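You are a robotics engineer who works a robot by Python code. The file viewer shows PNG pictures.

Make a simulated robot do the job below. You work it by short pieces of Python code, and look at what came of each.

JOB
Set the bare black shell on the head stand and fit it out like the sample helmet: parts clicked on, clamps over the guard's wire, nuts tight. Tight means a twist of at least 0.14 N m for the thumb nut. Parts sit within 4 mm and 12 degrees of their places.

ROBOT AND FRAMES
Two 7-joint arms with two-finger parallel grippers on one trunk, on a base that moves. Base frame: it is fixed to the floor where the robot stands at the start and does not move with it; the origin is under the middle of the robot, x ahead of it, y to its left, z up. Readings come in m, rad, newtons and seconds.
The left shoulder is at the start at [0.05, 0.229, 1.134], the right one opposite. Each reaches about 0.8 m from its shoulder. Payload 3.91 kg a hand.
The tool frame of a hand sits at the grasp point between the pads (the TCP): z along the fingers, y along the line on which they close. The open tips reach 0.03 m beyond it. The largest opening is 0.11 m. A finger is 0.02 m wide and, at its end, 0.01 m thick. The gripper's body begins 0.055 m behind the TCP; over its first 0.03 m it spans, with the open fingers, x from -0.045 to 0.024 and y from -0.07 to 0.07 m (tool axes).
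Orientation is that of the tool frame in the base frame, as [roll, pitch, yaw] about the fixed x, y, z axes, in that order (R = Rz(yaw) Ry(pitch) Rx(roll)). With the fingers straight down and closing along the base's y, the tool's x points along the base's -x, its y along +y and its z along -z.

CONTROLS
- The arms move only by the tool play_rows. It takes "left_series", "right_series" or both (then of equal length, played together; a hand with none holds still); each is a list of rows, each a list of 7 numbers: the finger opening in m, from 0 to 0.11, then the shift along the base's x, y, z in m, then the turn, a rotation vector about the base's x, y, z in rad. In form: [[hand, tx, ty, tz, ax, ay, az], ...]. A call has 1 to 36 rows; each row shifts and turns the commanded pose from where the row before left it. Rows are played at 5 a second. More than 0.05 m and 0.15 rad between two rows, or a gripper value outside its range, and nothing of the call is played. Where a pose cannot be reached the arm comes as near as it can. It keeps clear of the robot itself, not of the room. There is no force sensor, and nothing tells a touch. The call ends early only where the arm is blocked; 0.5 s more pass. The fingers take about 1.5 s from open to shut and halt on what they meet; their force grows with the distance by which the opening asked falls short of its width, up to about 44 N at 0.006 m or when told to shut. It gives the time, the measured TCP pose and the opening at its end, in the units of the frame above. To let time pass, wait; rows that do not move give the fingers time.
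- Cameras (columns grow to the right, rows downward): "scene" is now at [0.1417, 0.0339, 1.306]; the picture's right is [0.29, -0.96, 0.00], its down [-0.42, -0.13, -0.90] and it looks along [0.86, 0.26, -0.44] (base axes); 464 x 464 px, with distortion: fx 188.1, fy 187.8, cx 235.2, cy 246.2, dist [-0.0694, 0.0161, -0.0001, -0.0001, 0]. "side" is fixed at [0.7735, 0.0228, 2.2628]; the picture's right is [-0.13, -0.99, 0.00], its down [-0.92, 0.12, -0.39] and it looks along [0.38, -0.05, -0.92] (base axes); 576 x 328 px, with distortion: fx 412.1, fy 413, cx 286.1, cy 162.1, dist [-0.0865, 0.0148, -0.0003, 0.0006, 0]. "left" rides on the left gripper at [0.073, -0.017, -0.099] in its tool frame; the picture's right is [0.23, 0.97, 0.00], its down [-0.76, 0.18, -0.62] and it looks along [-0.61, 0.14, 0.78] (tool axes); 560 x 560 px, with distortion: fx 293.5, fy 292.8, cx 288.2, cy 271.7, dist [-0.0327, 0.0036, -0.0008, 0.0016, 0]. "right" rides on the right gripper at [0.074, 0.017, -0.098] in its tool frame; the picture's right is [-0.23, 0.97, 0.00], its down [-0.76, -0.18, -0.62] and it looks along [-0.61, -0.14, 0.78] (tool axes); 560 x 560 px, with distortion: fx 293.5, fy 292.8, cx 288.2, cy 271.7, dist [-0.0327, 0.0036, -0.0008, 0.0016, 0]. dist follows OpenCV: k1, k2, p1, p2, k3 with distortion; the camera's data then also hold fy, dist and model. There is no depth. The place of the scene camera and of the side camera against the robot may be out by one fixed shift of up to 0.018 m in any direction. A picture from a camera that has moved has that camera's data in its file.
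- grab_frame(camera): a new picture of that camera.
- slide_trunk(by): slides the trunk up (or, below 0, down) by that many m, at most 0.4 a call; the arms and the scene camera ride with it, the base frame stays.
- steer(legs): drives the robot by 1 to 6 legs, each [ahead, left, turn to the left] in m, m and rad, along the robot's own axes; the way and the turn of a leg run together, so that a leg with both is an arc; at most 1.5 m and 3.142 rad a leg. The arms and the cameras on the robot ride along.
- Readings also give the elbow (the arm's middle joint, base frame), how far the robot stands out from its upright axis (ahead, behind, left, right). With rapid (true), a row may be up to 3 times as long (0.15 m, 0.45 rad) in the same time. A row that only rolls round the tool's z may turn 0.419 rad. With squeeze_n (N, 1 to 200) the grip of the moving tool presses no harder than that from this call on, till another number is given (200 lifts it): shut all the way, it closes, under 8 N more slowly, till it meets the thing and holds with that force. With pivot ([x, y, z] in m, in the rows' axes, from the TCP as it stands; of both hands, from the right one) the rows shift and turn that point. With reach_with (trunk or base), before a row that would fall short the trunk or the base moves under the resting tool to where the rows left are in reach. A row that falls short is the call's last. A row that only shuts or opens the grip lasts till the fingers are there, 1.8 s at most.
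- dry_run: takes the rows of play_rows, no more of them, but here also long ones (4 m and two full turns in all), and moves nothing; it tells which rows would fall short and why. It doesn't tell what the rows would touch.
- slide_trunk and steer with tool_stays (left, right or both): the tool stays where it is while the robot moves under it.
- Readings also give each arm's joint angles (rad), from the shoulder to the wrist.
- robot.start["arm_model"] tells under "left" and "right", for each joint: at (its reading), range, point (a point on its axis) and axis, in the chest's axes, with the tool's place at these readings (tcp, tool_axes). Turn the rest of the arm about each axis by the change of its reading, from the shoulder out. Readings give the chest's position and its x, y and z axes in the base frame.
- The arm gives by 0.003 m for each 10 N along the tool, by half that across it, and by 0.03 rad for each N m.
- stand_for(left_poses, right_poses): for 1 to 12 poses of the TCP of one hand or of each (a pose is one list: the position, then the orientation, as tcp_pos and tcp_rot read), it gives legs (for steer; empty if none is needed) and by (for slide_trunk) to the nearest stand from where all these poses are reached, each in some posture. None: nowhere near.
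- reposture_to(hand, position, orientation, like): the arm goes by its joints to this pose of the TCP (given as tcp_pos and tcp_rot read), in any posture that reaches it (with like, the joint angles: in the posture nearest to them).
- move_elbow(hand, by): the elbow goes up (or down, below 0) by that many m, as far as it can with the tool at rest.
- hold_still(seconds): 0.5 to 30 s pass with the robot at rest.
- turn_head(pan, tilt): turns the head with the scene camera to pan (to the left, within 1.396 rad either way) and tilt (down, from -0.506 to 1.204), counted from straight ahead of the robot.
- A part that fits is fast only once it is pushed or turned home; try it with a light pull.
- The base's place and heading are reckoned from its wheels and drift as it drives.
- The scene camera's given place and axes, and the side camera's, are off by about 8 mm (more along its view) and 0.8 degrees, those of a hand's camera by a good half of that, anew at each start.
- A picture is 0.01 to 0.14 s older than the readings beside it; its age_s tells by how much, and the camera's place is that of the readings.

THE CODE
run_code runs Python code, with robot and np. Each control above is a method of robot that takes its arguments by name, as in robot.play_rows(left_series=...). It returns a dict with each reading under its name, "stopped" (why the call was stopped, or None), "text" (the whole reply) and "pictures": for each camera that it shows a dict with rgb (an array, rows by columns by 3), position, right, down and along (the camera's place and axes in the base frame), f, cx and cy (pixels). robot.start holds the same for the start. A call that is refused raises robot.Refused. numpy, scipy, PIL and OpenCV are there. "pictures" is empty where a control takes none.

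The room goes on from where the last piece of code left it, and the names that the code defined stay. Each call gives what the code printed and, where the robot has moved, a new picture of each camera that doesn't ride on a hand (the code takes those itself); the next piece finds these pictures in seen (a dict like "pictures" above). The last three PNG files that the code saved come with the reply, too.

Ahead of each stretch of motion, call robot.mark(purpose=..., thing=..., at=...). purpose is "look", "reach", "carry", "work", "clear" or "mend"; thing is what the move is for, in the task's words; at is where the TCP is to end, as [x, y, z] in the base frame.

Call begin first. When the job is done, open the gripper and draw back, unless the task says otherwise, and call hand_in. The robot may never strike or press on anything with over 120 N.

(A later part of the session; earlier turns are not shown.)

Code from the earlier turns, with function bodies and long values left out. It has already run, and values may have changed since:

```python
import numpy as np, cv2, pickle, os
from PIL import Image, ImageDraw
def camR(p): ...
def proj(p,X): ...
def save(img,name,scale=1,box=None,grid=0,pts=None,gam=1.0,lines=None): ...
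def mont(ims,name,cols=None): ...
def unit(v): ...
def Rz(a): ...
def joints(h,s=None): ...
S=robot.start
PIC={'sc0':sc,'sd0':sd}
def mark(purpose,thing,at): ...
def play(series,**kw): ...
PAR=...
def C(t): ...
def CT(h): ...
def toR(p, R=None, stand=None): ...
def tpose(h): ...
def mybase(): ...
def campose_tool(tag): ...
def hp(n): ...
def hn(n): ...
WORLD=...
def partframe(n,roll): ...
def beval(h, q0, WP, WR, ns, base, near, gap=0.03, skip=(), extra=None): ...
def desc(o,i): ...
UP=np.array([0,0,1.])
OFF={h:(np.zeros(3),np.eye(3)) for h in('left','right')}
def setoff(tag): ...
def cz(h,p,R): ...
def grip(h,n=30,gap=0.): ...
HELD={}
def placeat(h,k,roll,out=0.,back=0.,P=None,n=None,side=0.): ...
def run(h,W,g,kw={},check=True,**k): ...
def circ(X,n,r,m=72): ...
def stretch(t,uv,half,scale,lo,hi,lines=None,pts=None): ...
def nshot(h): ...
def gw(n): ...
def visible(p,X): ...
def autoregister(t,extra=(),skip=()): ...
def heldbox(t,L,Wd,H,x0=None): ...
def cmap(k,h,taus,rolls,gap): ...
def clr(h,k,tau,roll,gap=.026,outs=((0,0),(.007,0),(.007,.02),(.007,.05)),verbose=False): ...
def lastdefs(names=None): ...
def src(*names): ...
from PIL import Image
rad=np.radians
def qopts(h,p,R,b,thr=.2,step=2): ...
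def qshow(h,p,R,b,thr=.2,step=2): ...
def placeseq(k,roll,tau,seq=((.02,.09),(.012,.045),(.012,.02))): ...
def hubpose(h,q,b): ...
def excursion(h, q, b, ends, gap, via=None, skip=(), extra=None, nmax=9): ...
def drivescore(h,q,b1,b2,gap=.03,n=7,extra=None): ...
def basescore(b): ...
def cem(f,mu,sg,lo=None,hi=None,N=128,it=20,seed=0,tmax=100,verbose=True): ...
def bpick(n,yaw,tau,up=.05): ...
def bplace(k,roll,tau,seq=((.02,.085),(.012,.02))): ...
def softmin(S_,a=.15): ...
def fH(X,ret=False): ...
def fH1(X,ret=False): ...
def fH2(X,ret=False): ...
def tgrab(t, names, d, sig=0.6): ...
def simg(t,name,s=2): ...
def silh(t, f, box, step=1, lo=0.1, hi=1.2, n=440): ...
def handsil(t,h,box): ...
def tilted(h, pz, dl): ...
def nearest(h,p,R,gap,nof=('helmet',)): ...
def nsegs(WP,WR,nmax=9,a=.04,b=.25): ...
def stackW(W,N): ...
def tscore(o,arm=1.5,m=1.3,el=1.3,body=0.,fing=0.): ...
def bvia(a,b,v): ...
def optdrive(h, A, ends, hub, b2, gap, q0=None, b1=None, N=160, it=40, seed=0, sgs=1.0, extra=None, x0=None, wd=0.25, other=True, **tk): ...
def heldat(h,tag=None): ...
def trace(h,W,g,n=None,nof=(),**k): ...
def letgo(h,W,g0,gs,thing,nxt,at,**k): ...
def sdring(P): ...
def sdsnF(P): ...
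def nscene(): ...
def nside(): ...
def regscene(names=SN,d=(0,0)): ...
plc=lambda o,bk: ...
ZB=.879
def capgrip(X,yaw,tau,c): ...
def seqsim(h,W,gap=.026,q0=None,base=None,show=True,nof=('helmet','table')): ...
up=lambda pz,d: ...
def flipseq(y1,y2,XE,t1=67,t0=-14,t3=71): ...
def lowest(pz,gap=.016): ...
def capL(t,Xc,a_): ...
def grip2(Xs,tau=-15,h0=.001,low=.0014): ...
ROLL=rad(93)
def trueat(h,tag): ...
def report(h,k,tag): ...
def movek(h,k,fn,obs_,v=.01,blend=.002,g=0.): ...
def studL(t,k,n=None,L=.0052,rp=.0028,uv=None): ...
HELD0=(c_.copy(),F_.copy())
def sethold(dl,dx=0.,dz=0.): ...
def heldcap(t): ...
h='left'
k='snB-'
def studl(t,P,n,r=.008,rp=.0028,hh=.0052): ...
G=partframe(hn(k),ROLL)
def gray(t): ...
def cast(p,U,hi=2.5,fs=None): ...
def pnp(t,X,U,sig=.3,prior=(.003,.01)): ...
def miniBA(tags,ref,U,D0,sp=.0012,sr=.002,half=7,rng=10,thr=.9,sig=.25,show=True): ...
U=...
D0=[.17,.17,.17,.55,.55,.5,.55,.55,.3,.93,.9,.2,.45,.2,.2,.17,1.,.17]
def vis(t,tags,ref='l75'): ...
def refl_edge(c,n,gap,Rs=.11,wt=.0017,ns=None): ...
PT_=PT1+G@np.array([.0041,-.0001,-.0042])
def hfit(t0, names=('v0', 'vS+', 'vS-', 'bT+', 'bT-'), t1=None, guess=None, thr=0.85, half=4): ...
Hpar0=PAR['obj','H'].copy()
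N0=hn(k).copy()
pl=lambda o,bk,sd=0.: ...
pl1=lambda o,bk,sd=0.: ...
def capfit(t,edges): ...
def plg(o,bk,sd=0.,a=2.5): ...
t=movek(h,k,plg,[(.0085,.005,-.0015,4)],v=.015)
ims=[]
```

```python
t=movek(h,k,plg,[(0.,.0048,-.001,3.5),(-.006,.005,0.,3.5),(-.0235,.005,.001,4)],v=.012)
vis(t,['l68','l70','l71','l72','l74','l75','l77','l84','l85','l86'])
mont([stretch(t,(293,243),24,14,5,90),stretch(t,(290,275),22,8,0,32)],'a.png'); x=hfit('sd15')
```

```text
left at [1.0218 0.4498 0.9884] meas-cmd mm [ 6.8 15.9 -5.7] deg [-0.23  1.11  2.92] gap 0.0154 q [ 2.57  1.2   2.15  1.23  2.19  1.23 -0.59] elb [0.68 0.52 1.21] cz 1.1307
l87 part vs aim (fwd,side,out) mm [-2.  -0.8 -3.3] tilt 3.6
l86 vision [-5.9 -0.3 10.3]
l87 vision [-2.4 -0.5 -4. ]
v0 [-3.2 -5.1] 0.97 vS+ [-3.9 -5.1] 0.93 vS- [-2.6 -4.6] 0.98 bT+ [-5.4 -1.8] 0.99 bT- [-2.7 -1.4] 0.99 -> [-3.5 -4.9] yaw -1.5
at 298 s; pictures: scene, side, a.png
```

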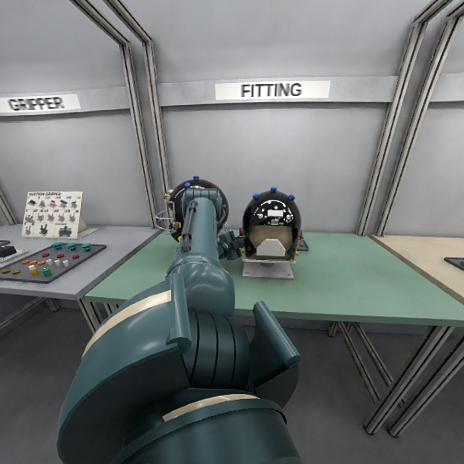

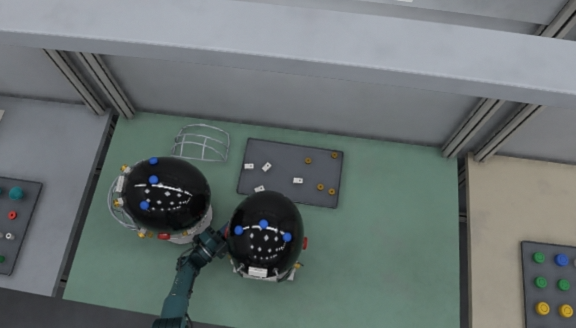

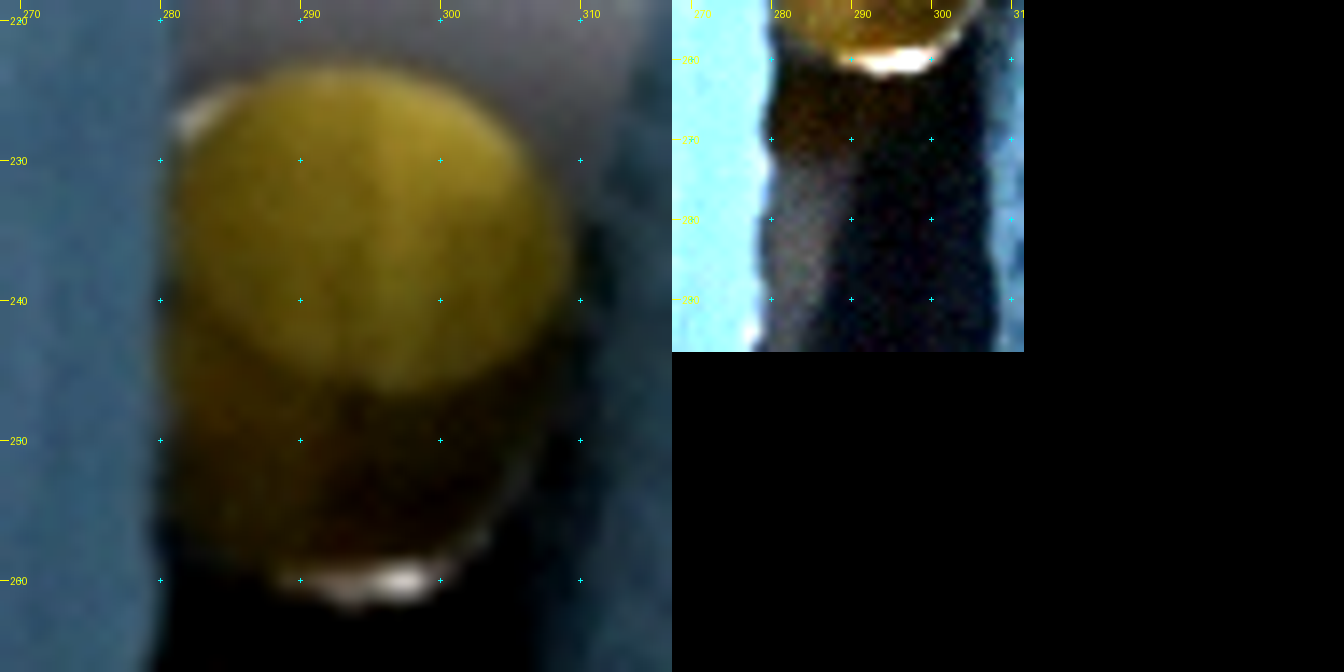

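```python
t=movek(h,k,plg,[(.0085,.005,-.0015,4)],v=.02)
vis(t,['l68','l70','l71','l72','l74','l75','l77','l85','l86','l87'])
mont([stretch(t,(293,243),24,14,5,90),stretch(t,(290,275),22,8,0,32)],'a.png'); x=hfit('sd15')
```

```text
left at [1.0266 0.4632 0.9845] meas-cmd mm [0.2 1.5 1.6] deg [ 0.08 -0.19 -0.09] gap 0.0153 q [ 2.54  1.28  2.17  1.09  2.1   1.26 -0.52] elb [0.68 0.53 1.18] cz 1.1312
l88 part vs aim (fwd,side,out) mm [-4.8 -2.7  9. ] tilt 0.5
l87 vision [-2.3 -0.5 -4.2]
l88 vision [-3.8 -3.   9.6]
v0 [-0.3  0.2] 0.98 vS+ [-0.9  0. ] 0.98 vS- [-0.  0.] 0.99 bT+ [-1.4  1.7] 0.99 bT- [0.8 1.2] 0.98 -> [-0.4 -0. ] yaw -0.8
at 299 s; pictures: scene, side, a.png
```

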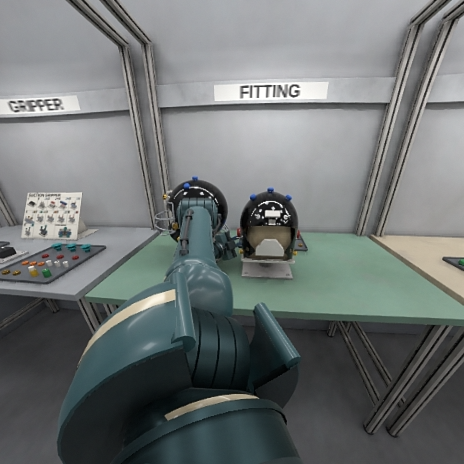

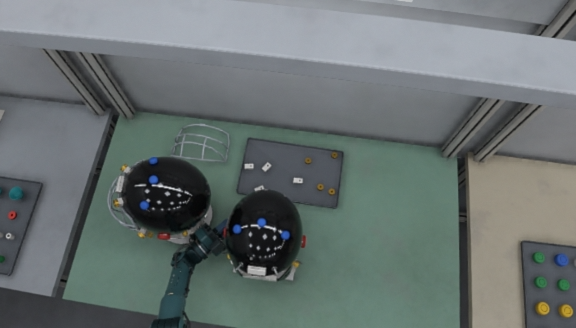

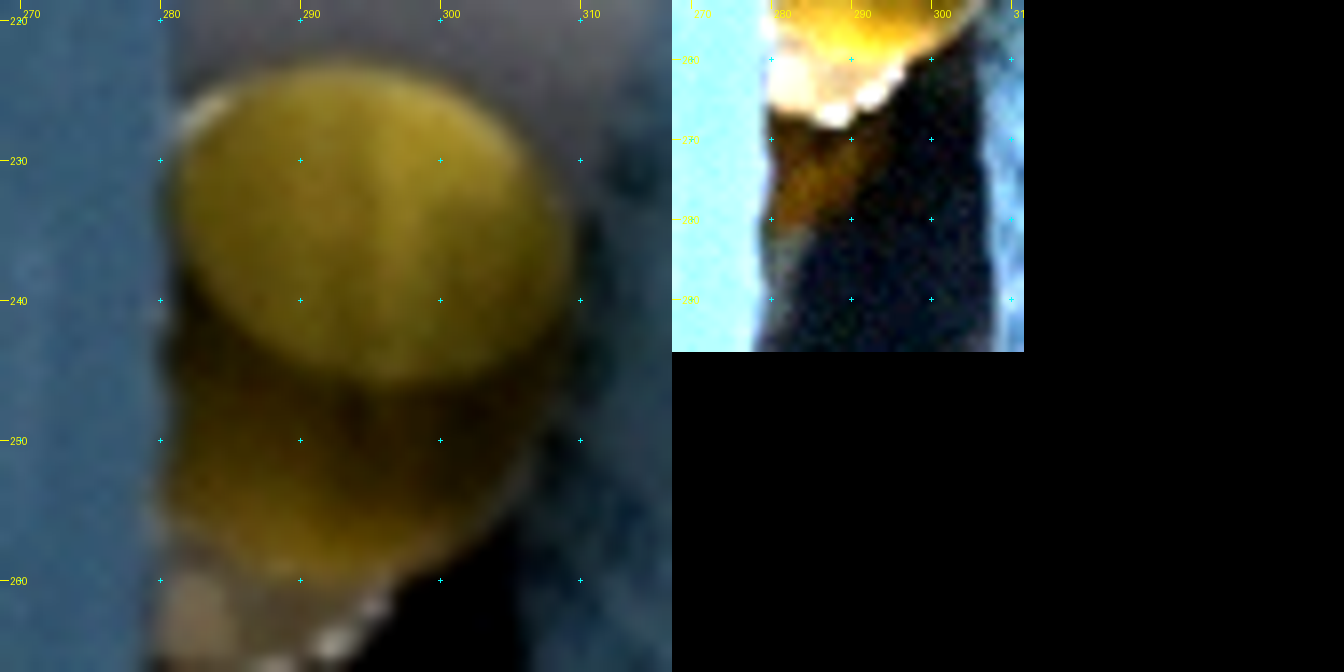

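```python
ims=[]
for t_ in PIC:
    if t_[0]=='r' and t_[1:].isdigit():
        p,R=campose_tool(t_)
        for n in ('snB+','snF+'):
            X=R.T@(hp(n)-p)
            if np.linalg.norm(X-[0,0,.027])<.035:
                im=stretch(t_,(283,255),36,6,0,110); ImageDraw.Draw(im).text((5,400),t_+' '+n,fill=(255,255,255)); ims.append(im); print(t_,n,(X*1e3).round(1),'n',(R.T@hn(n)).round(2))
mont(ims,'a.png',4)
```

```text
r19 snB+ [-11.9   8.3  52.3] n [ 0.7   0.06 -0.71]
r20 snB+ [-12.    6.9  28.2] n [ 0.7   0.06 -0.71]
r21 snB+ [-12.1   8.3  26.9] n [ 0.7   0.05 -0.71]
r22 snB+ [-12.7   6.7  29.7] n [ 0.69  0.05 -0.72]
r28 snF+ [-7.6  3.1 33.8] n [ 0.8   0.02 -0.6 ]
r29 snF+ [-7.5  2.5 36.2] n [ 0.79  0.02 -0.61]
at 299 s; pictures: a.png
```

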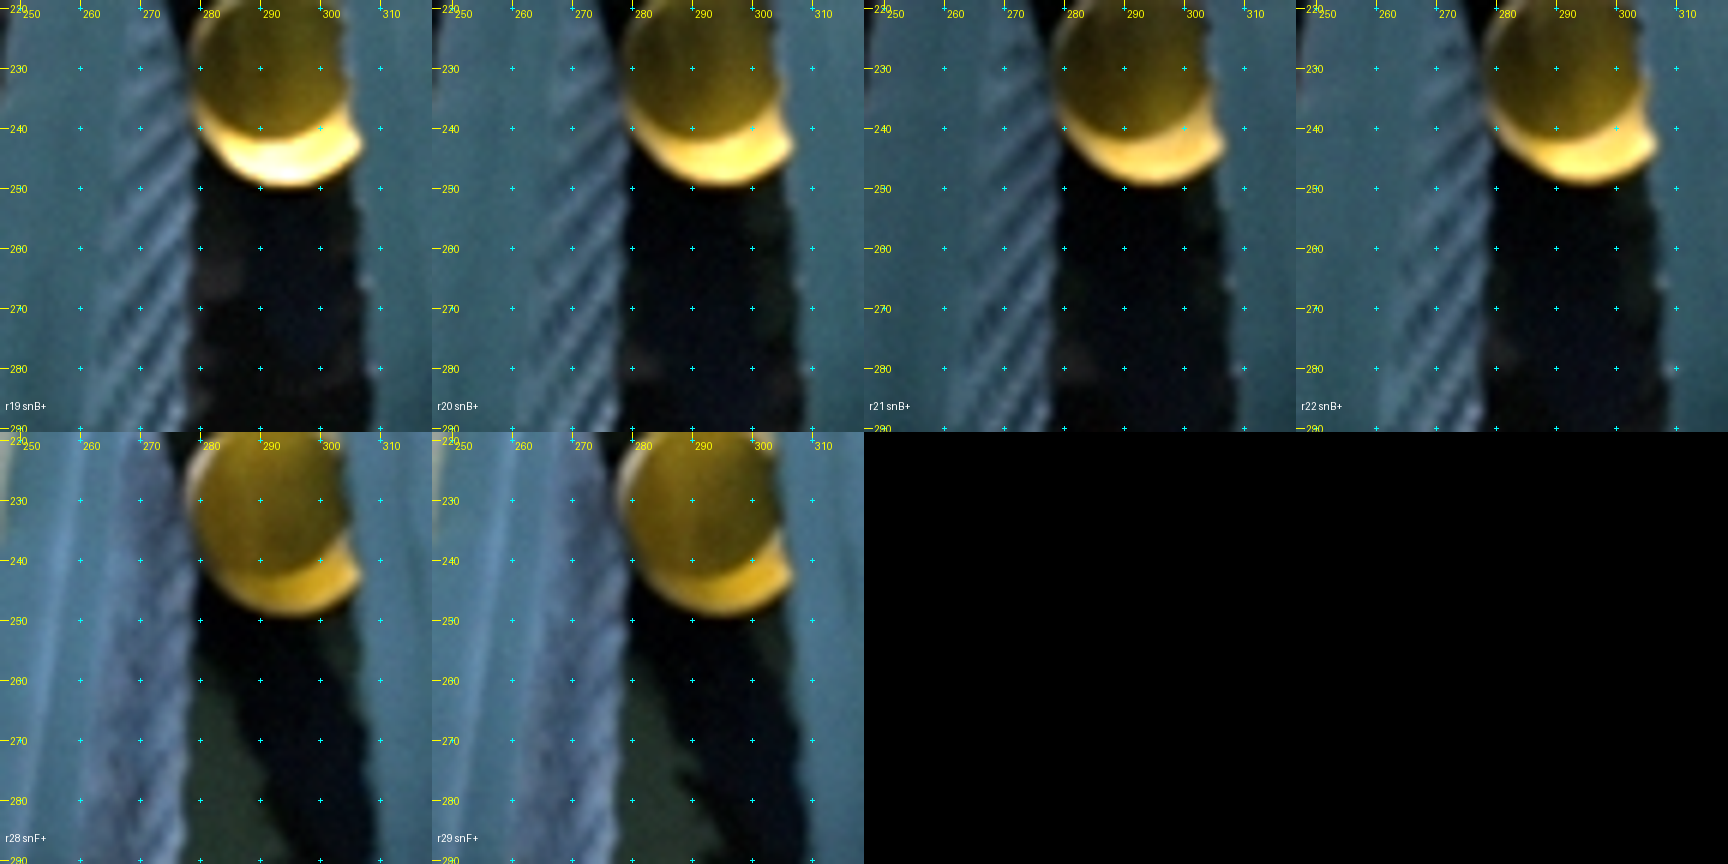

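```python
src('gcyl'); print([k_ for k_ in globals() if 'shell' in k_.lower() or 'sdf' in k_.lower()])
def handon(tau,xb,zb,roll=ROLL,gap=0.):
    n=np.array([np.sin(tau),0,-np.cos(tau)]); F=np.c_[np.cross([0,-1.,0],n),[0,-1.,0],n]; R=partframe(hn(k),roll)@F.T; return hp(k)+hn(k)*gap-R@np.array([xb,0,zb]),R
f=WORLD['helmet']
for nm,a in [('l68',(rad(74.6),-.0108,.0273)),('l85',(rad(73.5),-.0081,.0275)),('l87',(rad(75),-.0081,.0275)),('new70',(rad(70),-.0126,.028)),('new73',(rad(73),-.0126,.028))]:
    p,R=handon(*a); print(nm,'snF top',(R.T@(hp('snF-')+hn('snF-')*.01-p)*1e3).round(1),'ear',(R.T@(hp('ear-')+hn('ear-')*.012-p)*1e3).round(1))
    for z in(-.055,-.07,-.085): print('   z',z,(f(p+np.array([[-.045,y,z] for y in(-.03,-.02,-.01,0,.01,.02,.03)])@R.T)*1e3).round(1))
    print('   finger',(f(p+np.array([[-.01,y,.03] for y in(-.018,-.0085,.0085,.018)])@R.T)*1e3).round(1))
```

```text
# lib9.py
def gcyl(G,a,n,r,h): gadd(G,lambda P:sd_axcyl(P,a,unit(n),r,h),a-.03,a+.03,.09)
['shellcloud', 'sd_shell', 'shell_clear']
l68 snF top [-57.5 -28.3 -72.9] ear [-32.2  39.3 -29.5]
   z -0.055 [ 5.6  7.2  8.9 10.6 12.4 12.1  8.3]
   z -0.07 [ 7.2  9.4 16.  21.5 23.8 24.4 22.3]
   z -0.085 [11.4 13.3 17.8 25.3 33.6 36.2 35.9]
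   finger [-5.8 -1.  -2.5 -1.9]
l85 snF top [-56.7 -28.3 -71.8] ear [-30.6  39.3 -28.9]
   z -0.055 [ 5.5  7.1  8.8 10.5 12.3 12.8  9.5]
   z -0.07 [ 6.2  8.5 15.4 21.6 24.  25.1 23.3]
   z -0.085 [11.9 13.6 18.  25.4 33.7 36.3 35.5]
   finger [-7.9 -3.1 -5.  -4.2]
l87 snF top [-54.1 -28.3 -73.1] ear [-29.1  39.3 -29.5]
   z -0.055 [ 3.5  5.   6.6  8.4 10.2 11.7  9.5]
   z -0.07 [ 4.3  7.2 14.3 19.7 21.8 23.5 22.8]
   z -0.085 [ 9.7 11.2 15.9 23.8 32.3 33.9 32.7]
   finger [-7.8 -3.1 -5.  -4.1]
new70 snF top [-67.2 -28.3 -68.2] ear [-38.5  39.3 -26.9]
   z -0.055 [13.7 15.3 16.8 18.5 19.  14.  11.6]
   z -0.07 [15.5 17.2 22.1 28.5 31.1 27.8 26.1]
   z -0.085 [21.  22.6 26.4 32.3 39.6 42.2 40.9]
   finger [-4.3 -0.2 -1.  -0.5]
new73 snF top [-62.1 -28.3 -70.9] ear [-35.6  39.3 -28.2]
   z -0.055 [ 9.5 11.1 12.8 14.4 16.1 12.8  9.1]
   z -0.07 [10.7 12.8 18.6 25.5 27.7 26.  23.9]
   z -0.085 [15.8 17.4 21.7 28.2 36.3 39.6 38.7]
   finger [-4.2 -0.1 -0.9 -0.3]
at 299 s; pictures: none, as the robot has not moved
```

```python
def refl_out(c,n,gap,ns,Rs=.11,wt=.0017):
    q=CT('left'); cen=c-ns*(gap+wt+Rs); o=q['position']
    xs=np.arange(262,306,.5); ys=np.arange(255,305,.5); U_=np.stack(np.meshgrid(xs,ys),-1).reshape(-1,2)
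    Kk=np.array([[q['f'],0,q['cx']],[0,q['fy'],q['cy']],[0,0,1]]); xy=cv2.undistortPoints(U_[:,None],Kk,np.array(q['dist'],float))[:,0]; D=np.c_[xy,np.ones(len(xy))]@camR(q).T; D/=np.linalg.norm(D,axis=1)[:,None]
    b=D@(o-cen); s=-b-np.sqrt(np.maximum(0,b*b-((o-cen)@(o-cen)-Rs*Rs))); P=o+D*s[:,None]; N=(P-cen)/Rs; E=D-2*(D*N).sum(1)[:,None]*N
    hit=np.zeros(len(P),bool)
    for d in np.arange(0,.04,.0003):
        Y=P+E*d-c; z=Y@n; r=np.linalg.norm(Y-z[:,None]*n,axis=1); hit|=(z>0)&(z<.010)&(r<np.interp(z,[0,.0075,.01],[.0085,.0085,.007]))
    M=hit.reshape(len(ys),len(xs)).astype(np.uint8); cs,_=cv2.findContours(M,cv2.RETR_LIST,cv2.CHAIN_APPROX_NONE); return [c_[:,0]*.5+[262,255] for c_ in cs if len(c_)>4]
ims=[]
for a in(-8,0,8):
    ns=unit(HELD0[1][:,2]+np.array([0,np.tan(rad(a)),0]))
    ims.append(stretch('l69',(288,275),26,10,0,36,lines=refl_out(HELD0[0],HELD0[1][:,2],.0105,ns)))
mont(ims,'a.png')
save(PIC['l65'],'b.png',4,box=(170,130,430,350),gam=.55,grid=20)
src('sd_shell')
```

```text
# no source sd_shell (P, c, yaw)
at 299 s; pictures: a.png, b.png
```

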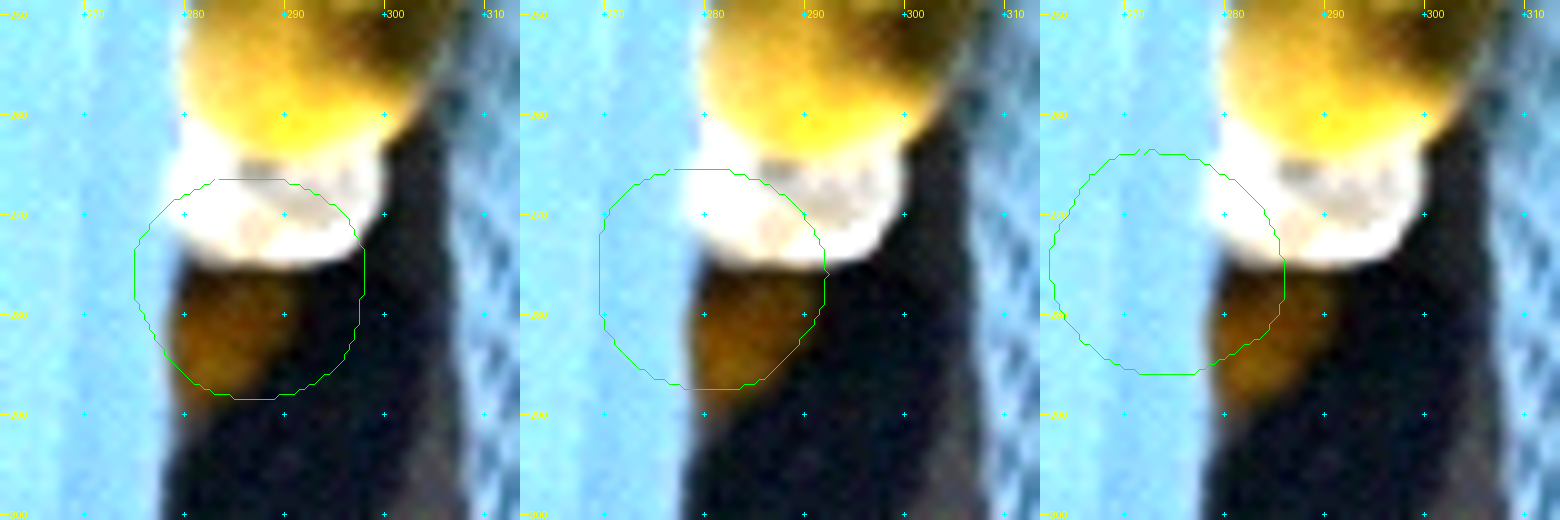

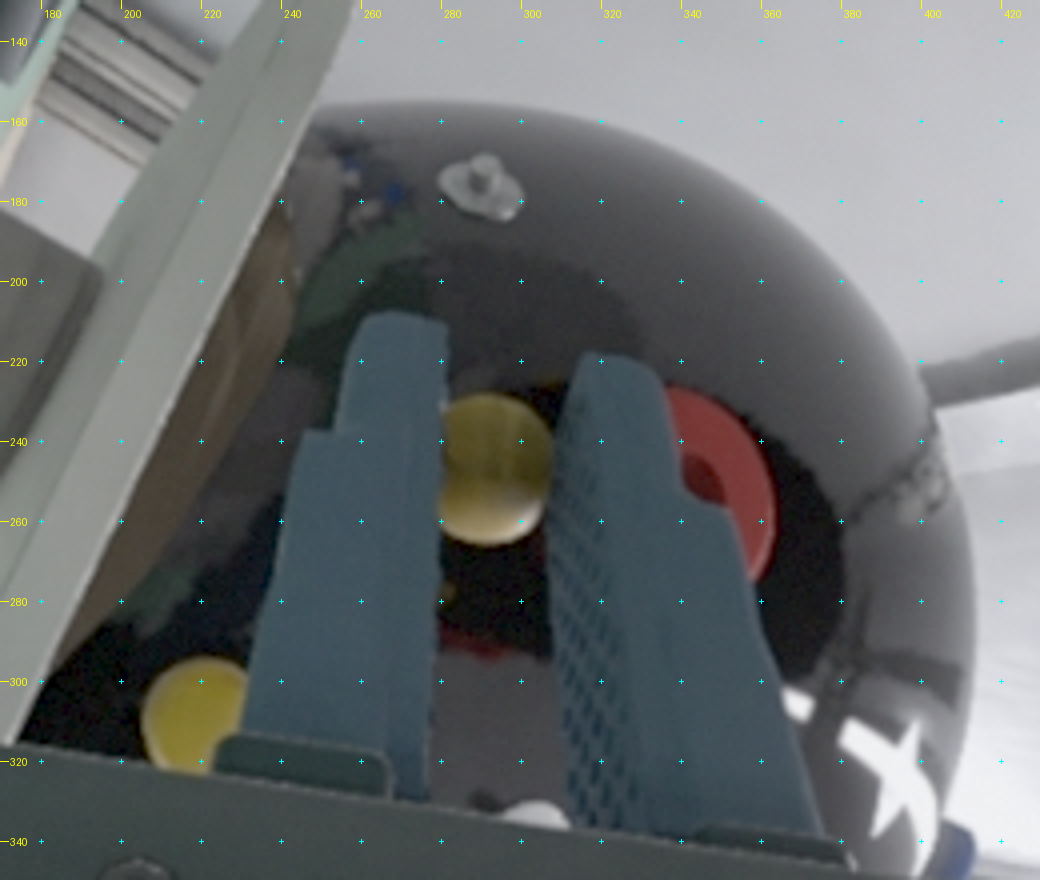

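```python
for t_ in ['l57','l62','l63','l64','l65','l66']:
    p,R=campose_tool(t_); print(t_,p.round(4),'z',R[:,2].round(2),'x',R[:,0].round(2),'yaw %.0f tau %.1f'%(np.degrees(np.arctan2(R[1,2],R[0,2])),np.degrees(np.arccos(-R[2,2]))))
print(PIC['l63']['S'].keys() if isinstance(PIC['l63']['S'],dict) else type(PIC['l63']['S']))
src('gripR'); src('tr'); src('dopick'); src('inhand'); src('lowest'); src('plan')
x=hfit('sd15'); PAR['obj','H'][:]=Hpar0; PAR['obj','H'][:2]+=x[:2]; PAR['obj','H'][5]+=x[2]
print((G.T@(hp(k)-PT_)*1e3).round(1))
```

```text
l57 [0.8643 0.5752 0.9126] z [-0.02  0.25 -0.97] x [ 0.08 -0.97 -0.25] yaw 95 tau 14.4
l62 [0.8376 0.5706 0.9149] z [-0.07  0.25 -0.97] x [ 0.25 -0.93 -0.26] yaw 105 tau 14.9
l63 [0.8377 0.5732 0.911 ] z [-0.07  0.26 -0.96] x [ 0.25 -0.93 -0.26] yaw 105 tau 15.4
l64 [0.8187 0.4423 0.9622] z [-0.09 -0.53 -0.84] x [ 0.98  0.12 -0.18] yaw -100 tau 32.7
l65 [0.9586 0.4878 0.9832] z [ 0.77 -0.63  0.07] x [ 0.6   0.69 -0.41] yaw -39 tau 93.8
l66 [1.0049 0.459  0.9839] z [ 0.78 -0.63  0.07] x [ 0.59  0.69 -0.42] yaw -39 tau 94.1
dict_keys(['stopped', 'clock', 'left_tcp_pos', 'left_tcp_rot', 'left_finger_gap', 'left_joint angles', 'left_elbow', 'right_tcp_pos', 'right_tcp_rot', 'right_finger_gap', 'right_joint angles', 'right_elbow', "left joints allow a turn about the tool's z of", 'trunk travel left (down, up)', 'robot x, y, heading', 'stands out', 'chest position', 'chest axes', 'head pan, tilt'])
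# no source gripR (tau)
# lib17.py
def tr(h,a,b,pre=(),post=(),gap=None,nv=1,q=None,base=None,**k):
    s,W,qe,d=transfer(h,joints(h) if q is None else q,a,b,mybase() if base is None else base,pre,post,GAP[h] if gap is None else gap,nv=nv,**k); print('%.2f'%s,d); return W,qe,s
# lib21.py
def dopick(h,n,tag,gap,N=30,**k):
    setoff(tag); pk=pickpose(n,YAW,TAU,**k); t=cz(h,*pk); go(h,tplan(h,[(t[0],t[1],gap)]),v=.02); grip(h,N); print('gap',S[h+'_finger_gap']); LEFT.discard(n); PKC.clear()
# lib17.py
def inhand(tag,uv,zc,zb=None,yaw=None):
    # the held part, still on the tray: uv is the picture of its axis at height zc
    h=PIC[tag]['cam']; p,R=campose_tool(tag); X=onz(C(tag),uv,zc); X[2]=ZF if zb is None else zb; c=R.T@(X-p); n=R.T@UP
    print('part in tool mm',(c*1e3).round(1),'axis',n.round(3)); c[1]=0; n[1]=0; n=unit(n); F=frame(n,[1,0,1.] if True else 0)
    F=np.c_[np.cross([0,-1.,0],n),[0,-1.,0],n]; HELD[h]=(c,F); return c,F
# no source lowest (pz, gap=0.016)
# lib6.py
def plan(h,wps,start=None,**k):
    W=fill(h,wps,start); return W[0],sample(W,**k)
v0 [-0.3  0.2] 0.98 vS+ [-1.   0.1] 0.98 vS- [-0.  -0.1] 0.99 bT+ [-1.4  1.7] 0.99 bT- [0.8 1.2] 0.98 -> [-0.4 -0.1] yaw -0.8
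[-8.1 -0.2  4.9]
at 299 s; pictures: none, as the robot has not moved
```

```python
tl=rad(18); nH=np.array([np.cos(tl),0,-np.sin(tl)]); FH=np.c_[np.cross([0,-1.,0],nH),[0,-1.,0],nH]
HELD[h]=(np.array([-.0081,-.0002,.0275]),FH); HNEW=(np.array([-.013,-.0002,.029]),FH)
# anchor the aim on the stud as it is now
PT_=PT_+G@np.array([-.004,-.0003,.0035])
pl=lambda o,bk,sd=0.:placeat(h,k,ROLL,o,bk,P=PT_,side=sd,n=N0)
print((G.T@(trueat(h,'l88')[0]-PT_)*1e3).round(1))
EX=[pl(.007,.025),pl(.011,.06),pl(.02,.115)]
for e in EX: print(nearest(h,*e,.0154))
def lie(u,v,yaw,dz=0.):
    n=np.array([np.cos(yaw),np.sin(yaw),0]); Gw=np.c_[-UP,np.cross(n,-UP),n]; R=Gw@FH.T; return np.array([u,v,ZB+.0085+dz])-R@HELD[h][0],R
print(lie(.84,.57,rad(-75)))
q0=joints(h); b0=mybase(); _,qx=seqsim(h,[tpose(h)]+EX,.0154,show=False)
def f(X,ret=False):
    n=len(X); D=[lie(*x[:3]) for x in X]; P=np.array([d[0] for d in D]); R=np.array([d[1] for d in D]); Hh=(P+UP*.03,R)
    W=stackW([EX[-1],bvia(EX[-1],Hh,X[:,3:9]),Hh,(P,R)],n); s,o=beval(h,qx,*W,nsegs(*W),b0,[0,3],.02,(),None)
    if ret: print(desc(o,0)); return list(zip(W[0][0],W[1][0]))
    return tscore(o,body=.3)-.02*o['rows']
x,_=cem(f,np.r_[.84,.52,rad(0),np.zeros(6)],np.r_[.03,.05,1.,[.02]*3,[.15]*3],lo=np.r_[.80,.3,-3,[-.1]*3,[-1]*3],hi=np.r_[.9,.65,3,[.1]*3,[1]*3],it=25)
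WB=f(x[None],True); print(x.round(3)); XB=x
_=seqsim(h,WB,.02,q0=qx)
```

```text
[-1.6 -2.6  8. ]
{'table': (25.4, [81, -17, -108]), 'sample': (11.6, [24, 61, -102]), 'helmet': (10.7, [-45, -22, -57])}
{'table': (25.3, [81, -17, -108]), 'sample': (19.7, [24, 61, -55]), 'helmet': (38.8, [-45, -22, -57])}
{'table': (24.2, [81, -17, -108])}
(array([0.844 , 0.5543, 0.9112]), array([[ 0.2462, -0.9659, -0.08  ],
       [-0.9187, -0.2588,  0.2985],
       [-0.309 ,  0.    , -0.9511]]))
cem 25 its best 0.761
m 2.96 arm 2.80 self 7.26 body 4.34 fing 3.62 err 1.48 el 3.30 rows 12 q [2.07 0.73 1.78 1.57 1.33 1.32 0.54]
[ 0.833  0.486  1.59  -0.007  0.005  0.008 -0.008 -0.018  0.   ]
1 m 0.39 arm 0.067 self 7.66 err 1.5 [ 2.41  0.81  1.65  1.78  1.9   1.38 -0.15] {'table': (34.1, [81, -17, -108])}
2 m 0.60 arm 0.078 self 7.26 err 1.5 [2.1  0.69 1.7  1.58 1.31 1.39 0.56] {}
3 m 0.65 arm 0.070 self 7.37 err 1.5 [2.06 0.73 1.78 1.57 1.34 1.33 0.54] {}
at 299 s; pictures: none, as the robot has not moved
```

```python
setoff('l88'); OFF[h]=(OFF[h][0]*.3,np.eye(3))
DN=lie(*XB[:3],dz=.0007)
mark('mend','yellow snap cap',toR(DN[0]))
W=[tpose(h)]+[cz(h,*w) for w in EX+WB[1:3]+[up(DN,.004)]]
trace(h,W,0.,nof=())
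```

```text
offset cmd-true mm [-0.2 -1.9 -2.1] deg [-0.09  0.22  0.09]
0 [1.008 0.452 0.983] {'table': (25.7, [81, -17, -108]), 'sample': (9.6, [24, 61, -102]), 'helmet': (0.6, [-10, 0, 30])}
1 [0.97  0.473 0.983] {'table': (25.1, [81, -17, -108]), 'sample': (14.6, [24, 61, -78]), 'helmet': (10.1, [-10, -10, 30])}
2 [0.933 0.496 0.981] {'table': (25.5, [81, -17, -108]), 'sample': (26.6, [24, 61, -55]), 'helmet': (26.1, [-10, -10, 30])}
3 [0.918 0.5   0.979] {'table': (30.0, [81, -17, -108]), 'helmet': (27.1, [-10, -10, 30])}
4 [0.909 0.501 0.977] {'table': (39.2, [81, -17, -108]), 'helmet': (33.3, [-10, -10, 30])}
5 [0.899 0.502 0.975] {'helmet': (38.6, [-10, 0, 30])}
6 [0.889 0.504 0.972] {}
7 [0.88  0.504 0.97 ] {}
8 [0.872 0.505 0.966] {}
9 [0.864 0.504 0.962] {}
10 [0.858 0.504 0.957] {}
11 [0.851 0.503 0.953] {}
12 [0.844 0.502 0.948] {'table': (36.6, [10, -10, 30])}
13 [0.837 0.502 0.943] {'table': (32.5, [10, -10, 30])}
14 [0.833 0.501 0.928] {'table': (18.2, [10, -10, 30])}
15 [0.833 0.501 0.915] {'table': (5.2, [10, 0, 30])}
at 299 s; pictures: none, as the robot has not moved
```

```python
W[-1]=cz(h,*up(DN,.0005))
run(h,W,0.); t=nshot(h); c,F=trueat(h,t); print(t,c.round(4),'axis height mm %.1f'%((c[2]-ZB)*1e3),F[:,2].round(3))
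mont([stretch(t,(293,243),50,8,0,255,lines=heldcap(t)),Image.fromarray(PIC[t]['rgb']).resize((800,800))],'a.png')
```

```text
left at [0.8293 0.5218 0.9118] meas-cmd mm [0.2 3.3 0.1] deg [-0.05 -0.03  0.11] gap 0.0153 q [2.05 0.73 1.77 1.55 1.34 1.34 0.55] elb [0.66 0.37 1.23] cz 1.1312
l89 [0.8325 0.489  0.8883] axis height mm 9.3 [-0.021  1.    -0.001]
at 302 s; pictures: scene, side, a.png
```

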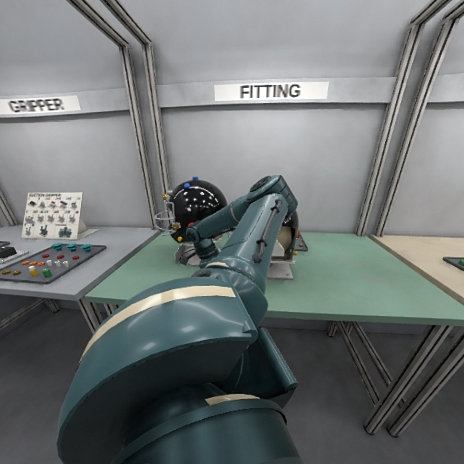

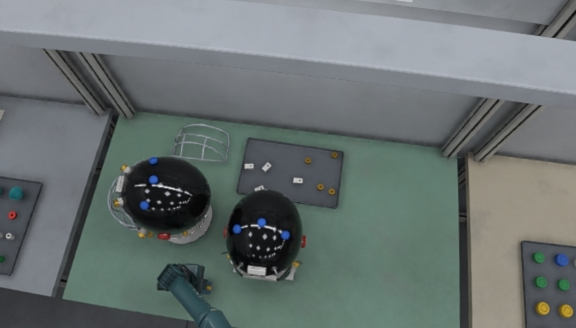

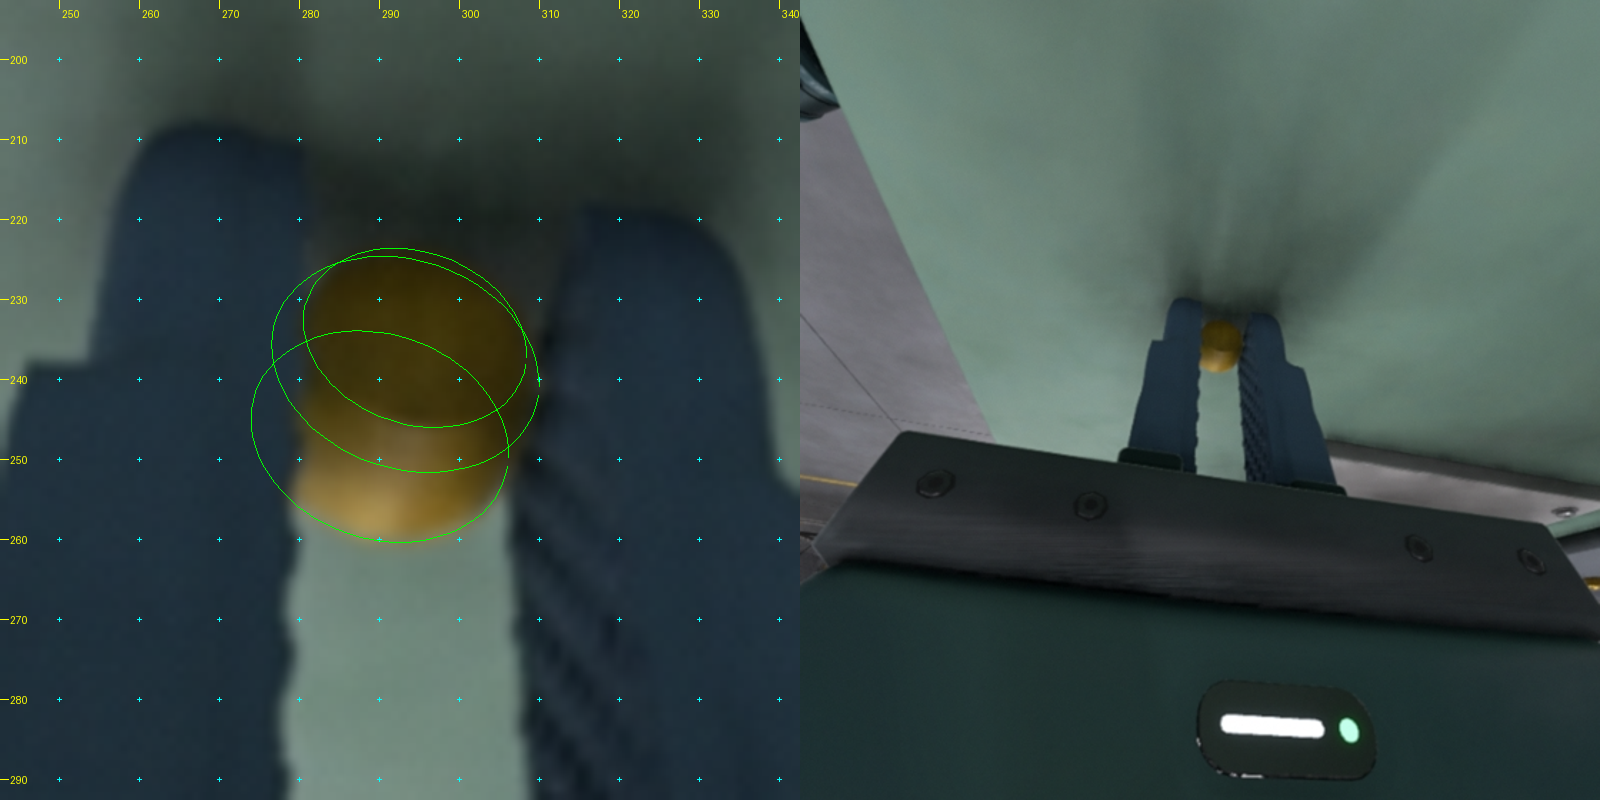

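```python
play({h:[[.021,0,0,0,0,0,0]]},squeeze_n=200)
ta=nshot(h)
p,R=tpose(h); nw=R@nH; run(h,[(p,R),(p+nw*.0052+UP*.0003,R)],.021,v=.02); t=nshot(h)
Hc=HELD[h]; a_=stretch(ta,(293,243),36,10,0,200,lines=heldcap(ta)); HELD[h]=HNEW; b_=stretch(t,(293,243),36,10,0,200,lines=heldcap(t)); HELD[h]=Hc
mont([a_,b_],'a.png'); print((campose_tool(t)[0]-campose_tool(ta)[0])*1e3)
```

```text
left at [0.8293 0.5253 0.9141] meas-cmd mm [0.4 1.6 2.1] deg [-0.05 -0.03  0.11] gap 0.0206 q [2.06 0.74 1.77 1.55 1.34 1.34 0.54] elb [0.67 0.37 1.23] cz 1.1312
[0.2714 3.2204 2.0083]
at 304 s; pictures: scene, side, a.png
```

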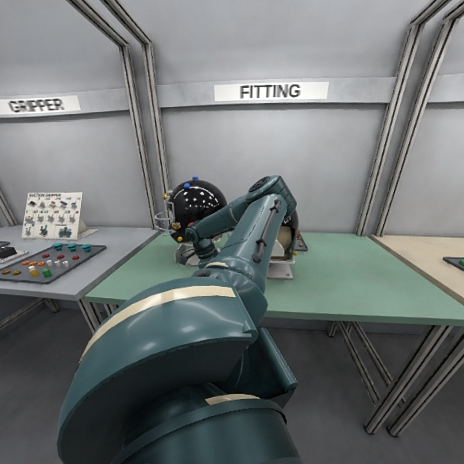

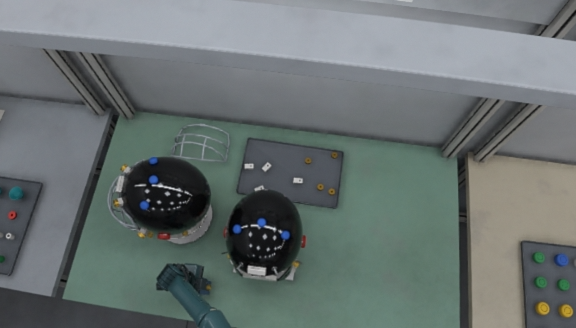

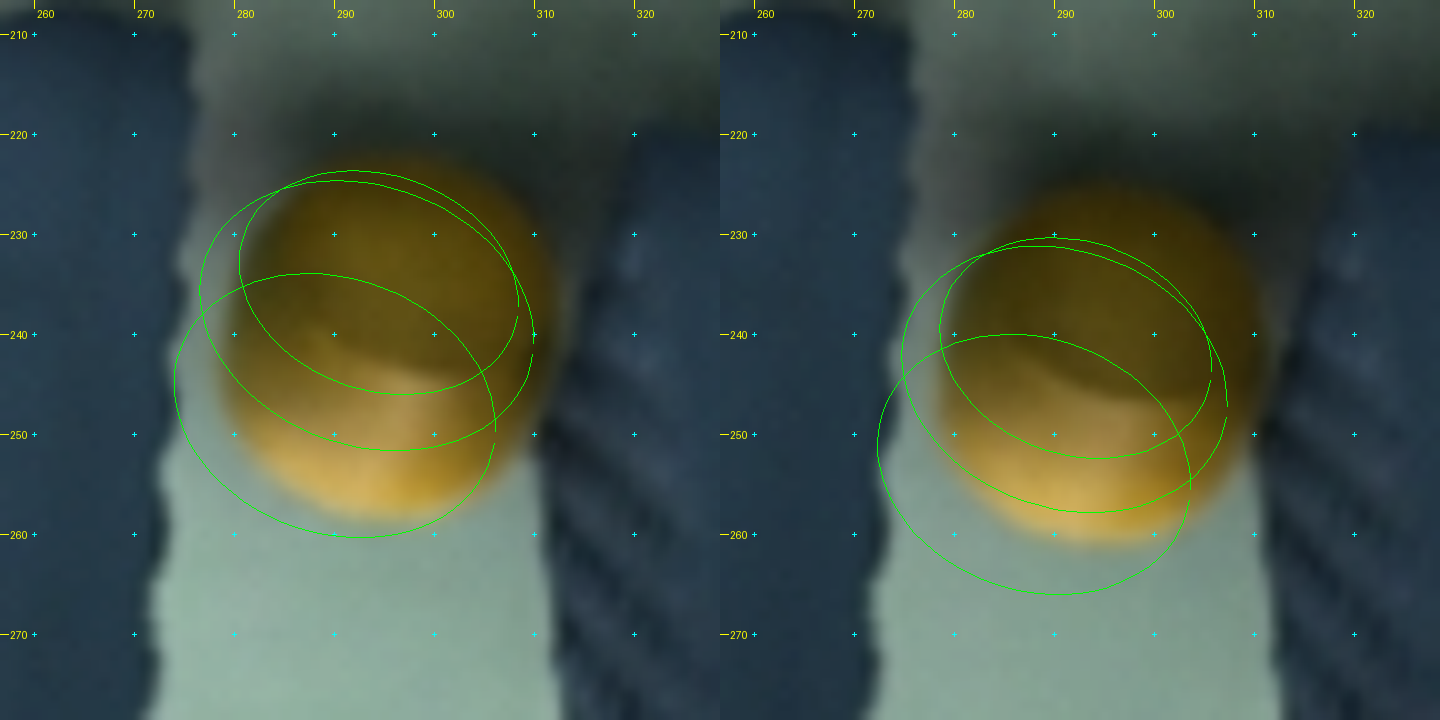

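```python
p,R=tpose(h); run(h,[(p,R),(p+nw*.0026-UP*.0022+R[:,1]*.0008,R)],.021,v=.02); tb=t; t=nshot(h)
HELD[h]=HNEW; b_=stretch(t,(293,243),36,10,0,200,lines=heldcap(t)); HELD[h]=Hc
mont([b_],'a.png'); print((campose_tool(t)[0]-campose_tool(ta)[0])*1e3)
p,R=campose_tool(t); print('corner height mm',(min((p+R@[.01,y,.03])[2] for y in(-.02,.02))-ZB)*1e3)
```

```text
left at [0.8297 0.5283 0.9119] meas-cmd mm [-0.   2.   2.1] deg [-0.22 -0.04  0.11] gap 0.0206 q [2.06 0.75 1.77 1.54 1.34 1.34 0.54] elb [0.67 0.37 1.23] cz 1.1312
[ 0.6201  6.0957 -0.3372]
corner height mm 0.787934075097918
at 304 s; pictures: scene, side, a.png
```

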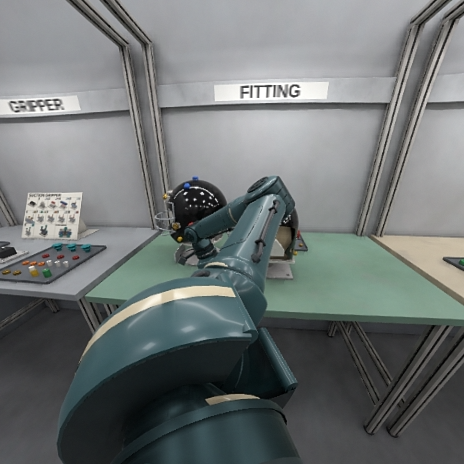

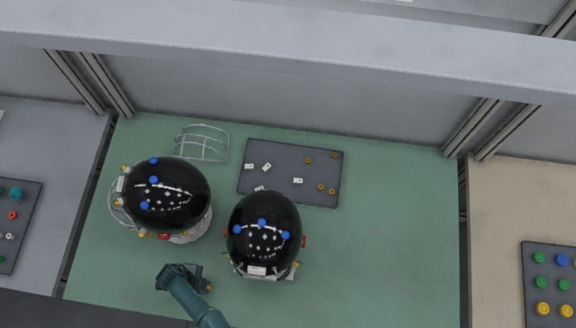

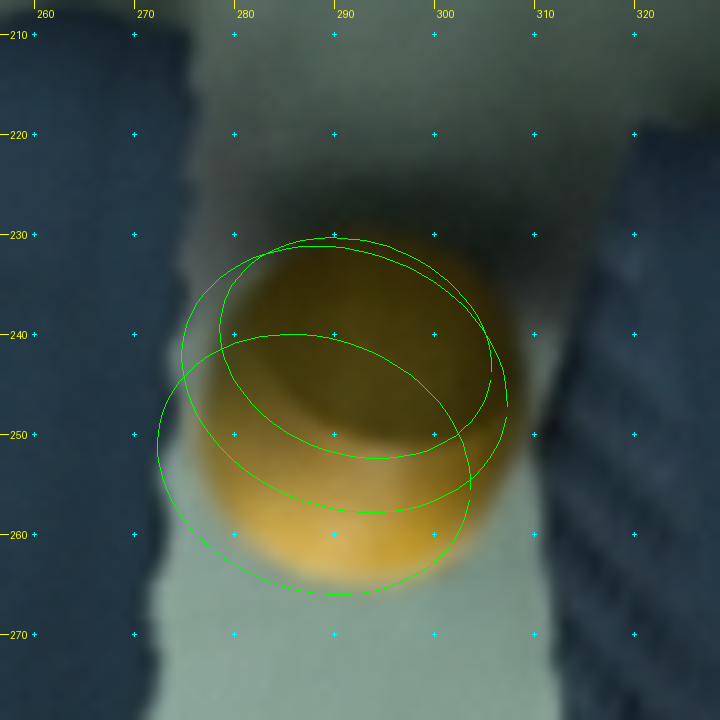

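```python
grip(h,44); print(S['left_finger_gap']); t=nshot(h)
HELD[h]=(np.array([-.0131,-.0002,.030]),FH)
mont([stretch(t,(293,243),36,10,0,200,lines=heldcap(t)),stretch(t,(293,243),36,10,0,200)],'a.png')
```

```text
0.0154
at 305 s; pictures: scene, side, a.png
```

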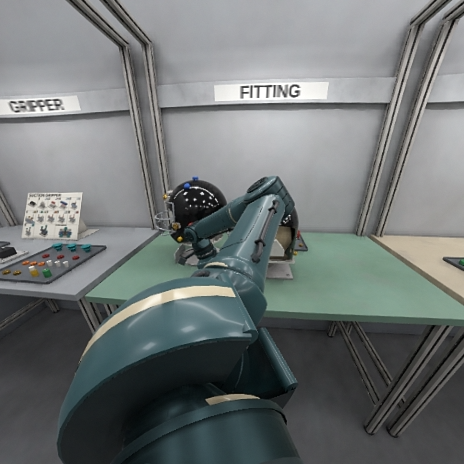

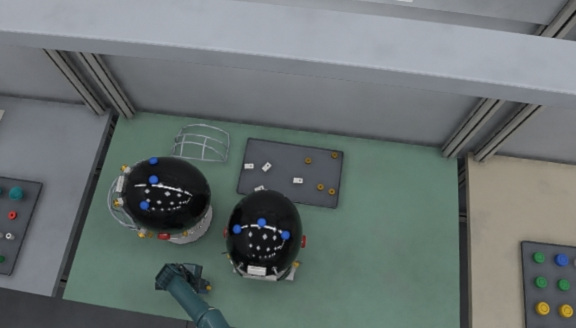

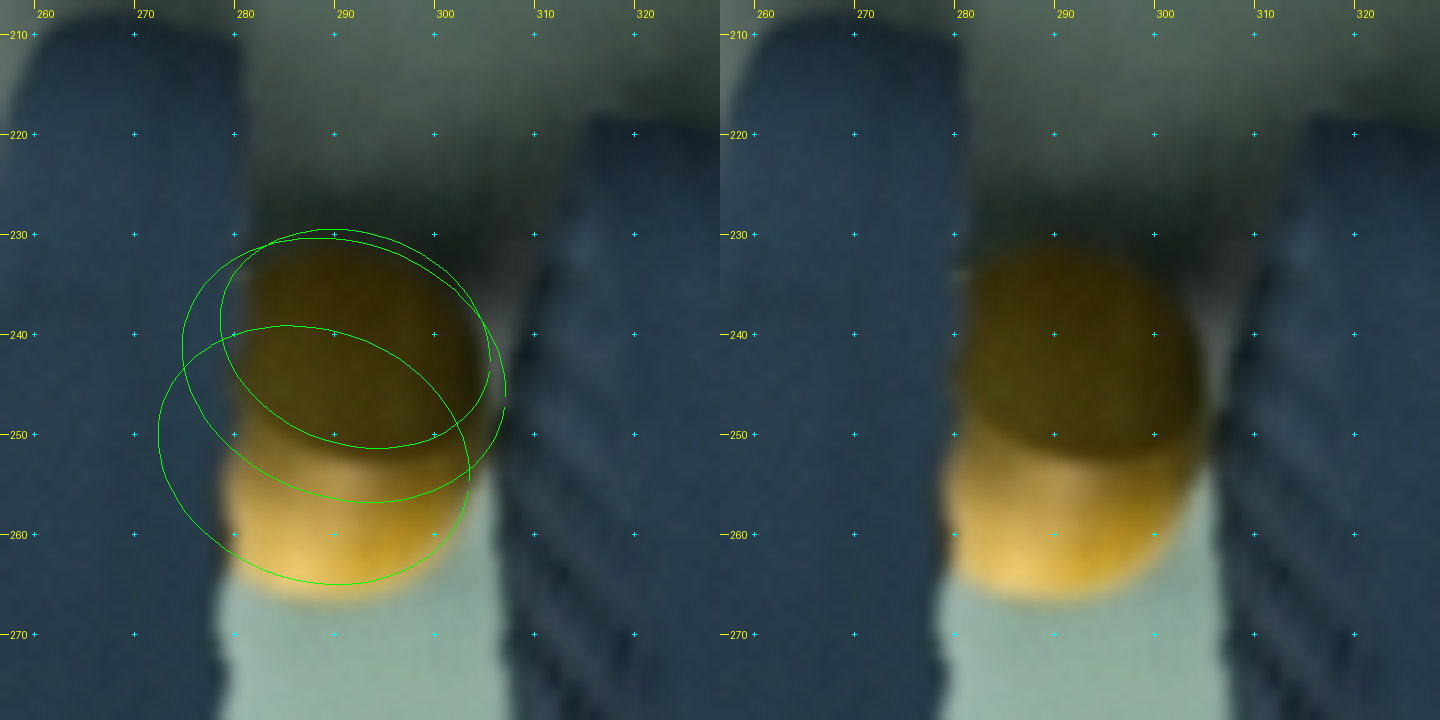

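```python
HELD[h]=(np.array([-.0141,-.0003,.030]),FH)
def pl(o,bk,sd=0.,a=-1.):
    R=Rz(rad(-a))@partframe(N0,ROLL)@HELD[h][1].T; return PT_+N0*o-G[:,0]*bk+G[:,1]*sd-R@HELD[h][0],R
for x in [(.0075,.028),(.0075,0),(0,0),(-.005,0)]: print(nearest(h,*pl(*x),.0154))
OFF[h]=(np.array([0,-.0012,-.001]),np.eye(3))
W=[tpose(h),cz(h,*WB[2]),cz(h,*WB[1])]+[cz(h,*pl(*x)) for x in [(.016,.115),(.008,.06),(.0065,.028)]]
trace(h,W,0.)
```

```text
{'table': (22.7, [81, -17, -108]), 'sample': (11.8, [24, 61, -102]), 'helmet': (16.8, [-45, -22, -57])}
{'table': (21.4, [81, -17, -108]), 'sample': (8.8, [24, 61, -78]), 'helmet': (16.5, [-45, -22, -57])}
{'table': (24.5, [81, -17, -108]), 'sample': (13.5, [81, -17, -108]), 'helmet': (10.1, [-45, -22, -77])}
{'table': (26.6, [81, -17, -108]), 'sample': (15.8, [81, -17, -108]), 'helmet': (6.2, [-45, -22, -77])}
0 [0.834 0.503 0.934] {'table': (12.0, [10, -10, 30])}
1 [0.84  0.501 0.945] {'table': (29.1, [10, -10, 30])}
2 [0.848 0.502 0.95 ] {'table': (36.6, [10, -10, 30])}
3 [0.855 0.503 0.955] {}
4 [0.862 0.503 0.96 ] {}
5 [0.869 0.504 0.964] {}
6 [0.877 0.504 0.968] {}
7 [0.887 0.504 0.971] {}
8 [0.897 0.503 0.973] {}
9 [0.907 0.502 0.975] {'helmet': (38.5, [-10, 0, 30])}
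10 [0.917 0.501 0.978] {'helmet': (33.3, [-10, -10, 30]), 'table': (35.6, [81, -17, -108])}
11 [0.929 0.499 0.98 ] {'table': (26.1, [81, -17, -108]), 'helmet': (29.6, [-10, -10, 30])}
12 [0.966 0.478 0.981] {'table': (23.8, [81, -17, -108]), 'sample': (18.9, [24, 61, -55]), 'helmet': (18.4, [-10, 10, 30])}
13 [0.994 0.463 0.981] {'table': (23.5, [81, -17, -108]), 'sample': (12.1, [24, 61, -78]), 'helmet': (13.3, [-10, -10, 30])}
14 [1.006 0.457 0.98 ] {'table': (23.1, [81, -17, -108]), 'sample': (12.1, [24, 61, -78]), 'helmet': (10.9, [-10, -10, 30])}
at 305 s; pictures: none, as the robot has not moved
```

```python
mark('carry','yellow snap cap',toR(pl(0,0)[0]))
run(h,W,0.); t=nshot(h); report(h,k,t)
def vis(t,tags,ref='l75'):
    dx,cs=miniBA(list(tags)+[t],ref,U,D0,show=False); c=trueat(h,t)[0]; x=dx[t]; dc=x[:3]+np.cross(x[3:],c-C(t)['position']); print(t,'vision',(G.T@(c+dc-PT_)*1e3).round(1)); return cs[t],c+dc
VT=['l66','l68','l70','l72','l74','l75','l77','l81','l86']
cq,cc=vis(t,VT)
mont([stretch(t,(290,236),34,10,0,140,lines=[proj(cq,circ(PT_,N0,.008)),proj(cq,circ(PT_+N0*.0052,N0,.0028))]),stretch(t,(290,236),34,10,0,140)],'a.png'); x=hfit('sd15')
```

```text
left at [1.0022 0.4787 0.98  ] meas-cmd mm [ 0.1  3.2 -0.3] deg [-0.05 -0.05  0.2 ] gap 0.0154 q [ 2.61  1.24  2.05  1.24  2.19  1.35 -0.6 ] elb [0.68 0.53 1.2 ] cz 1.1312
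l94 part vs aim (fwd,side,out) mm [-28.8   0.    8.3] tilt 1.7
l94 vision [-28.9  -0.9   9.4]
v0 [-0.3  0.3] 0.99 vS+ [-0.9 -0. ] 0.98 vS- [-0.1  0.1] 0.99 bT+ [-1.4  1.7] 0.99 bT- [0.5 1.5] 0.98 -> [-0.4  0. ] yaw -0.8
at 308 s; pictures: scene, side, a.png
```

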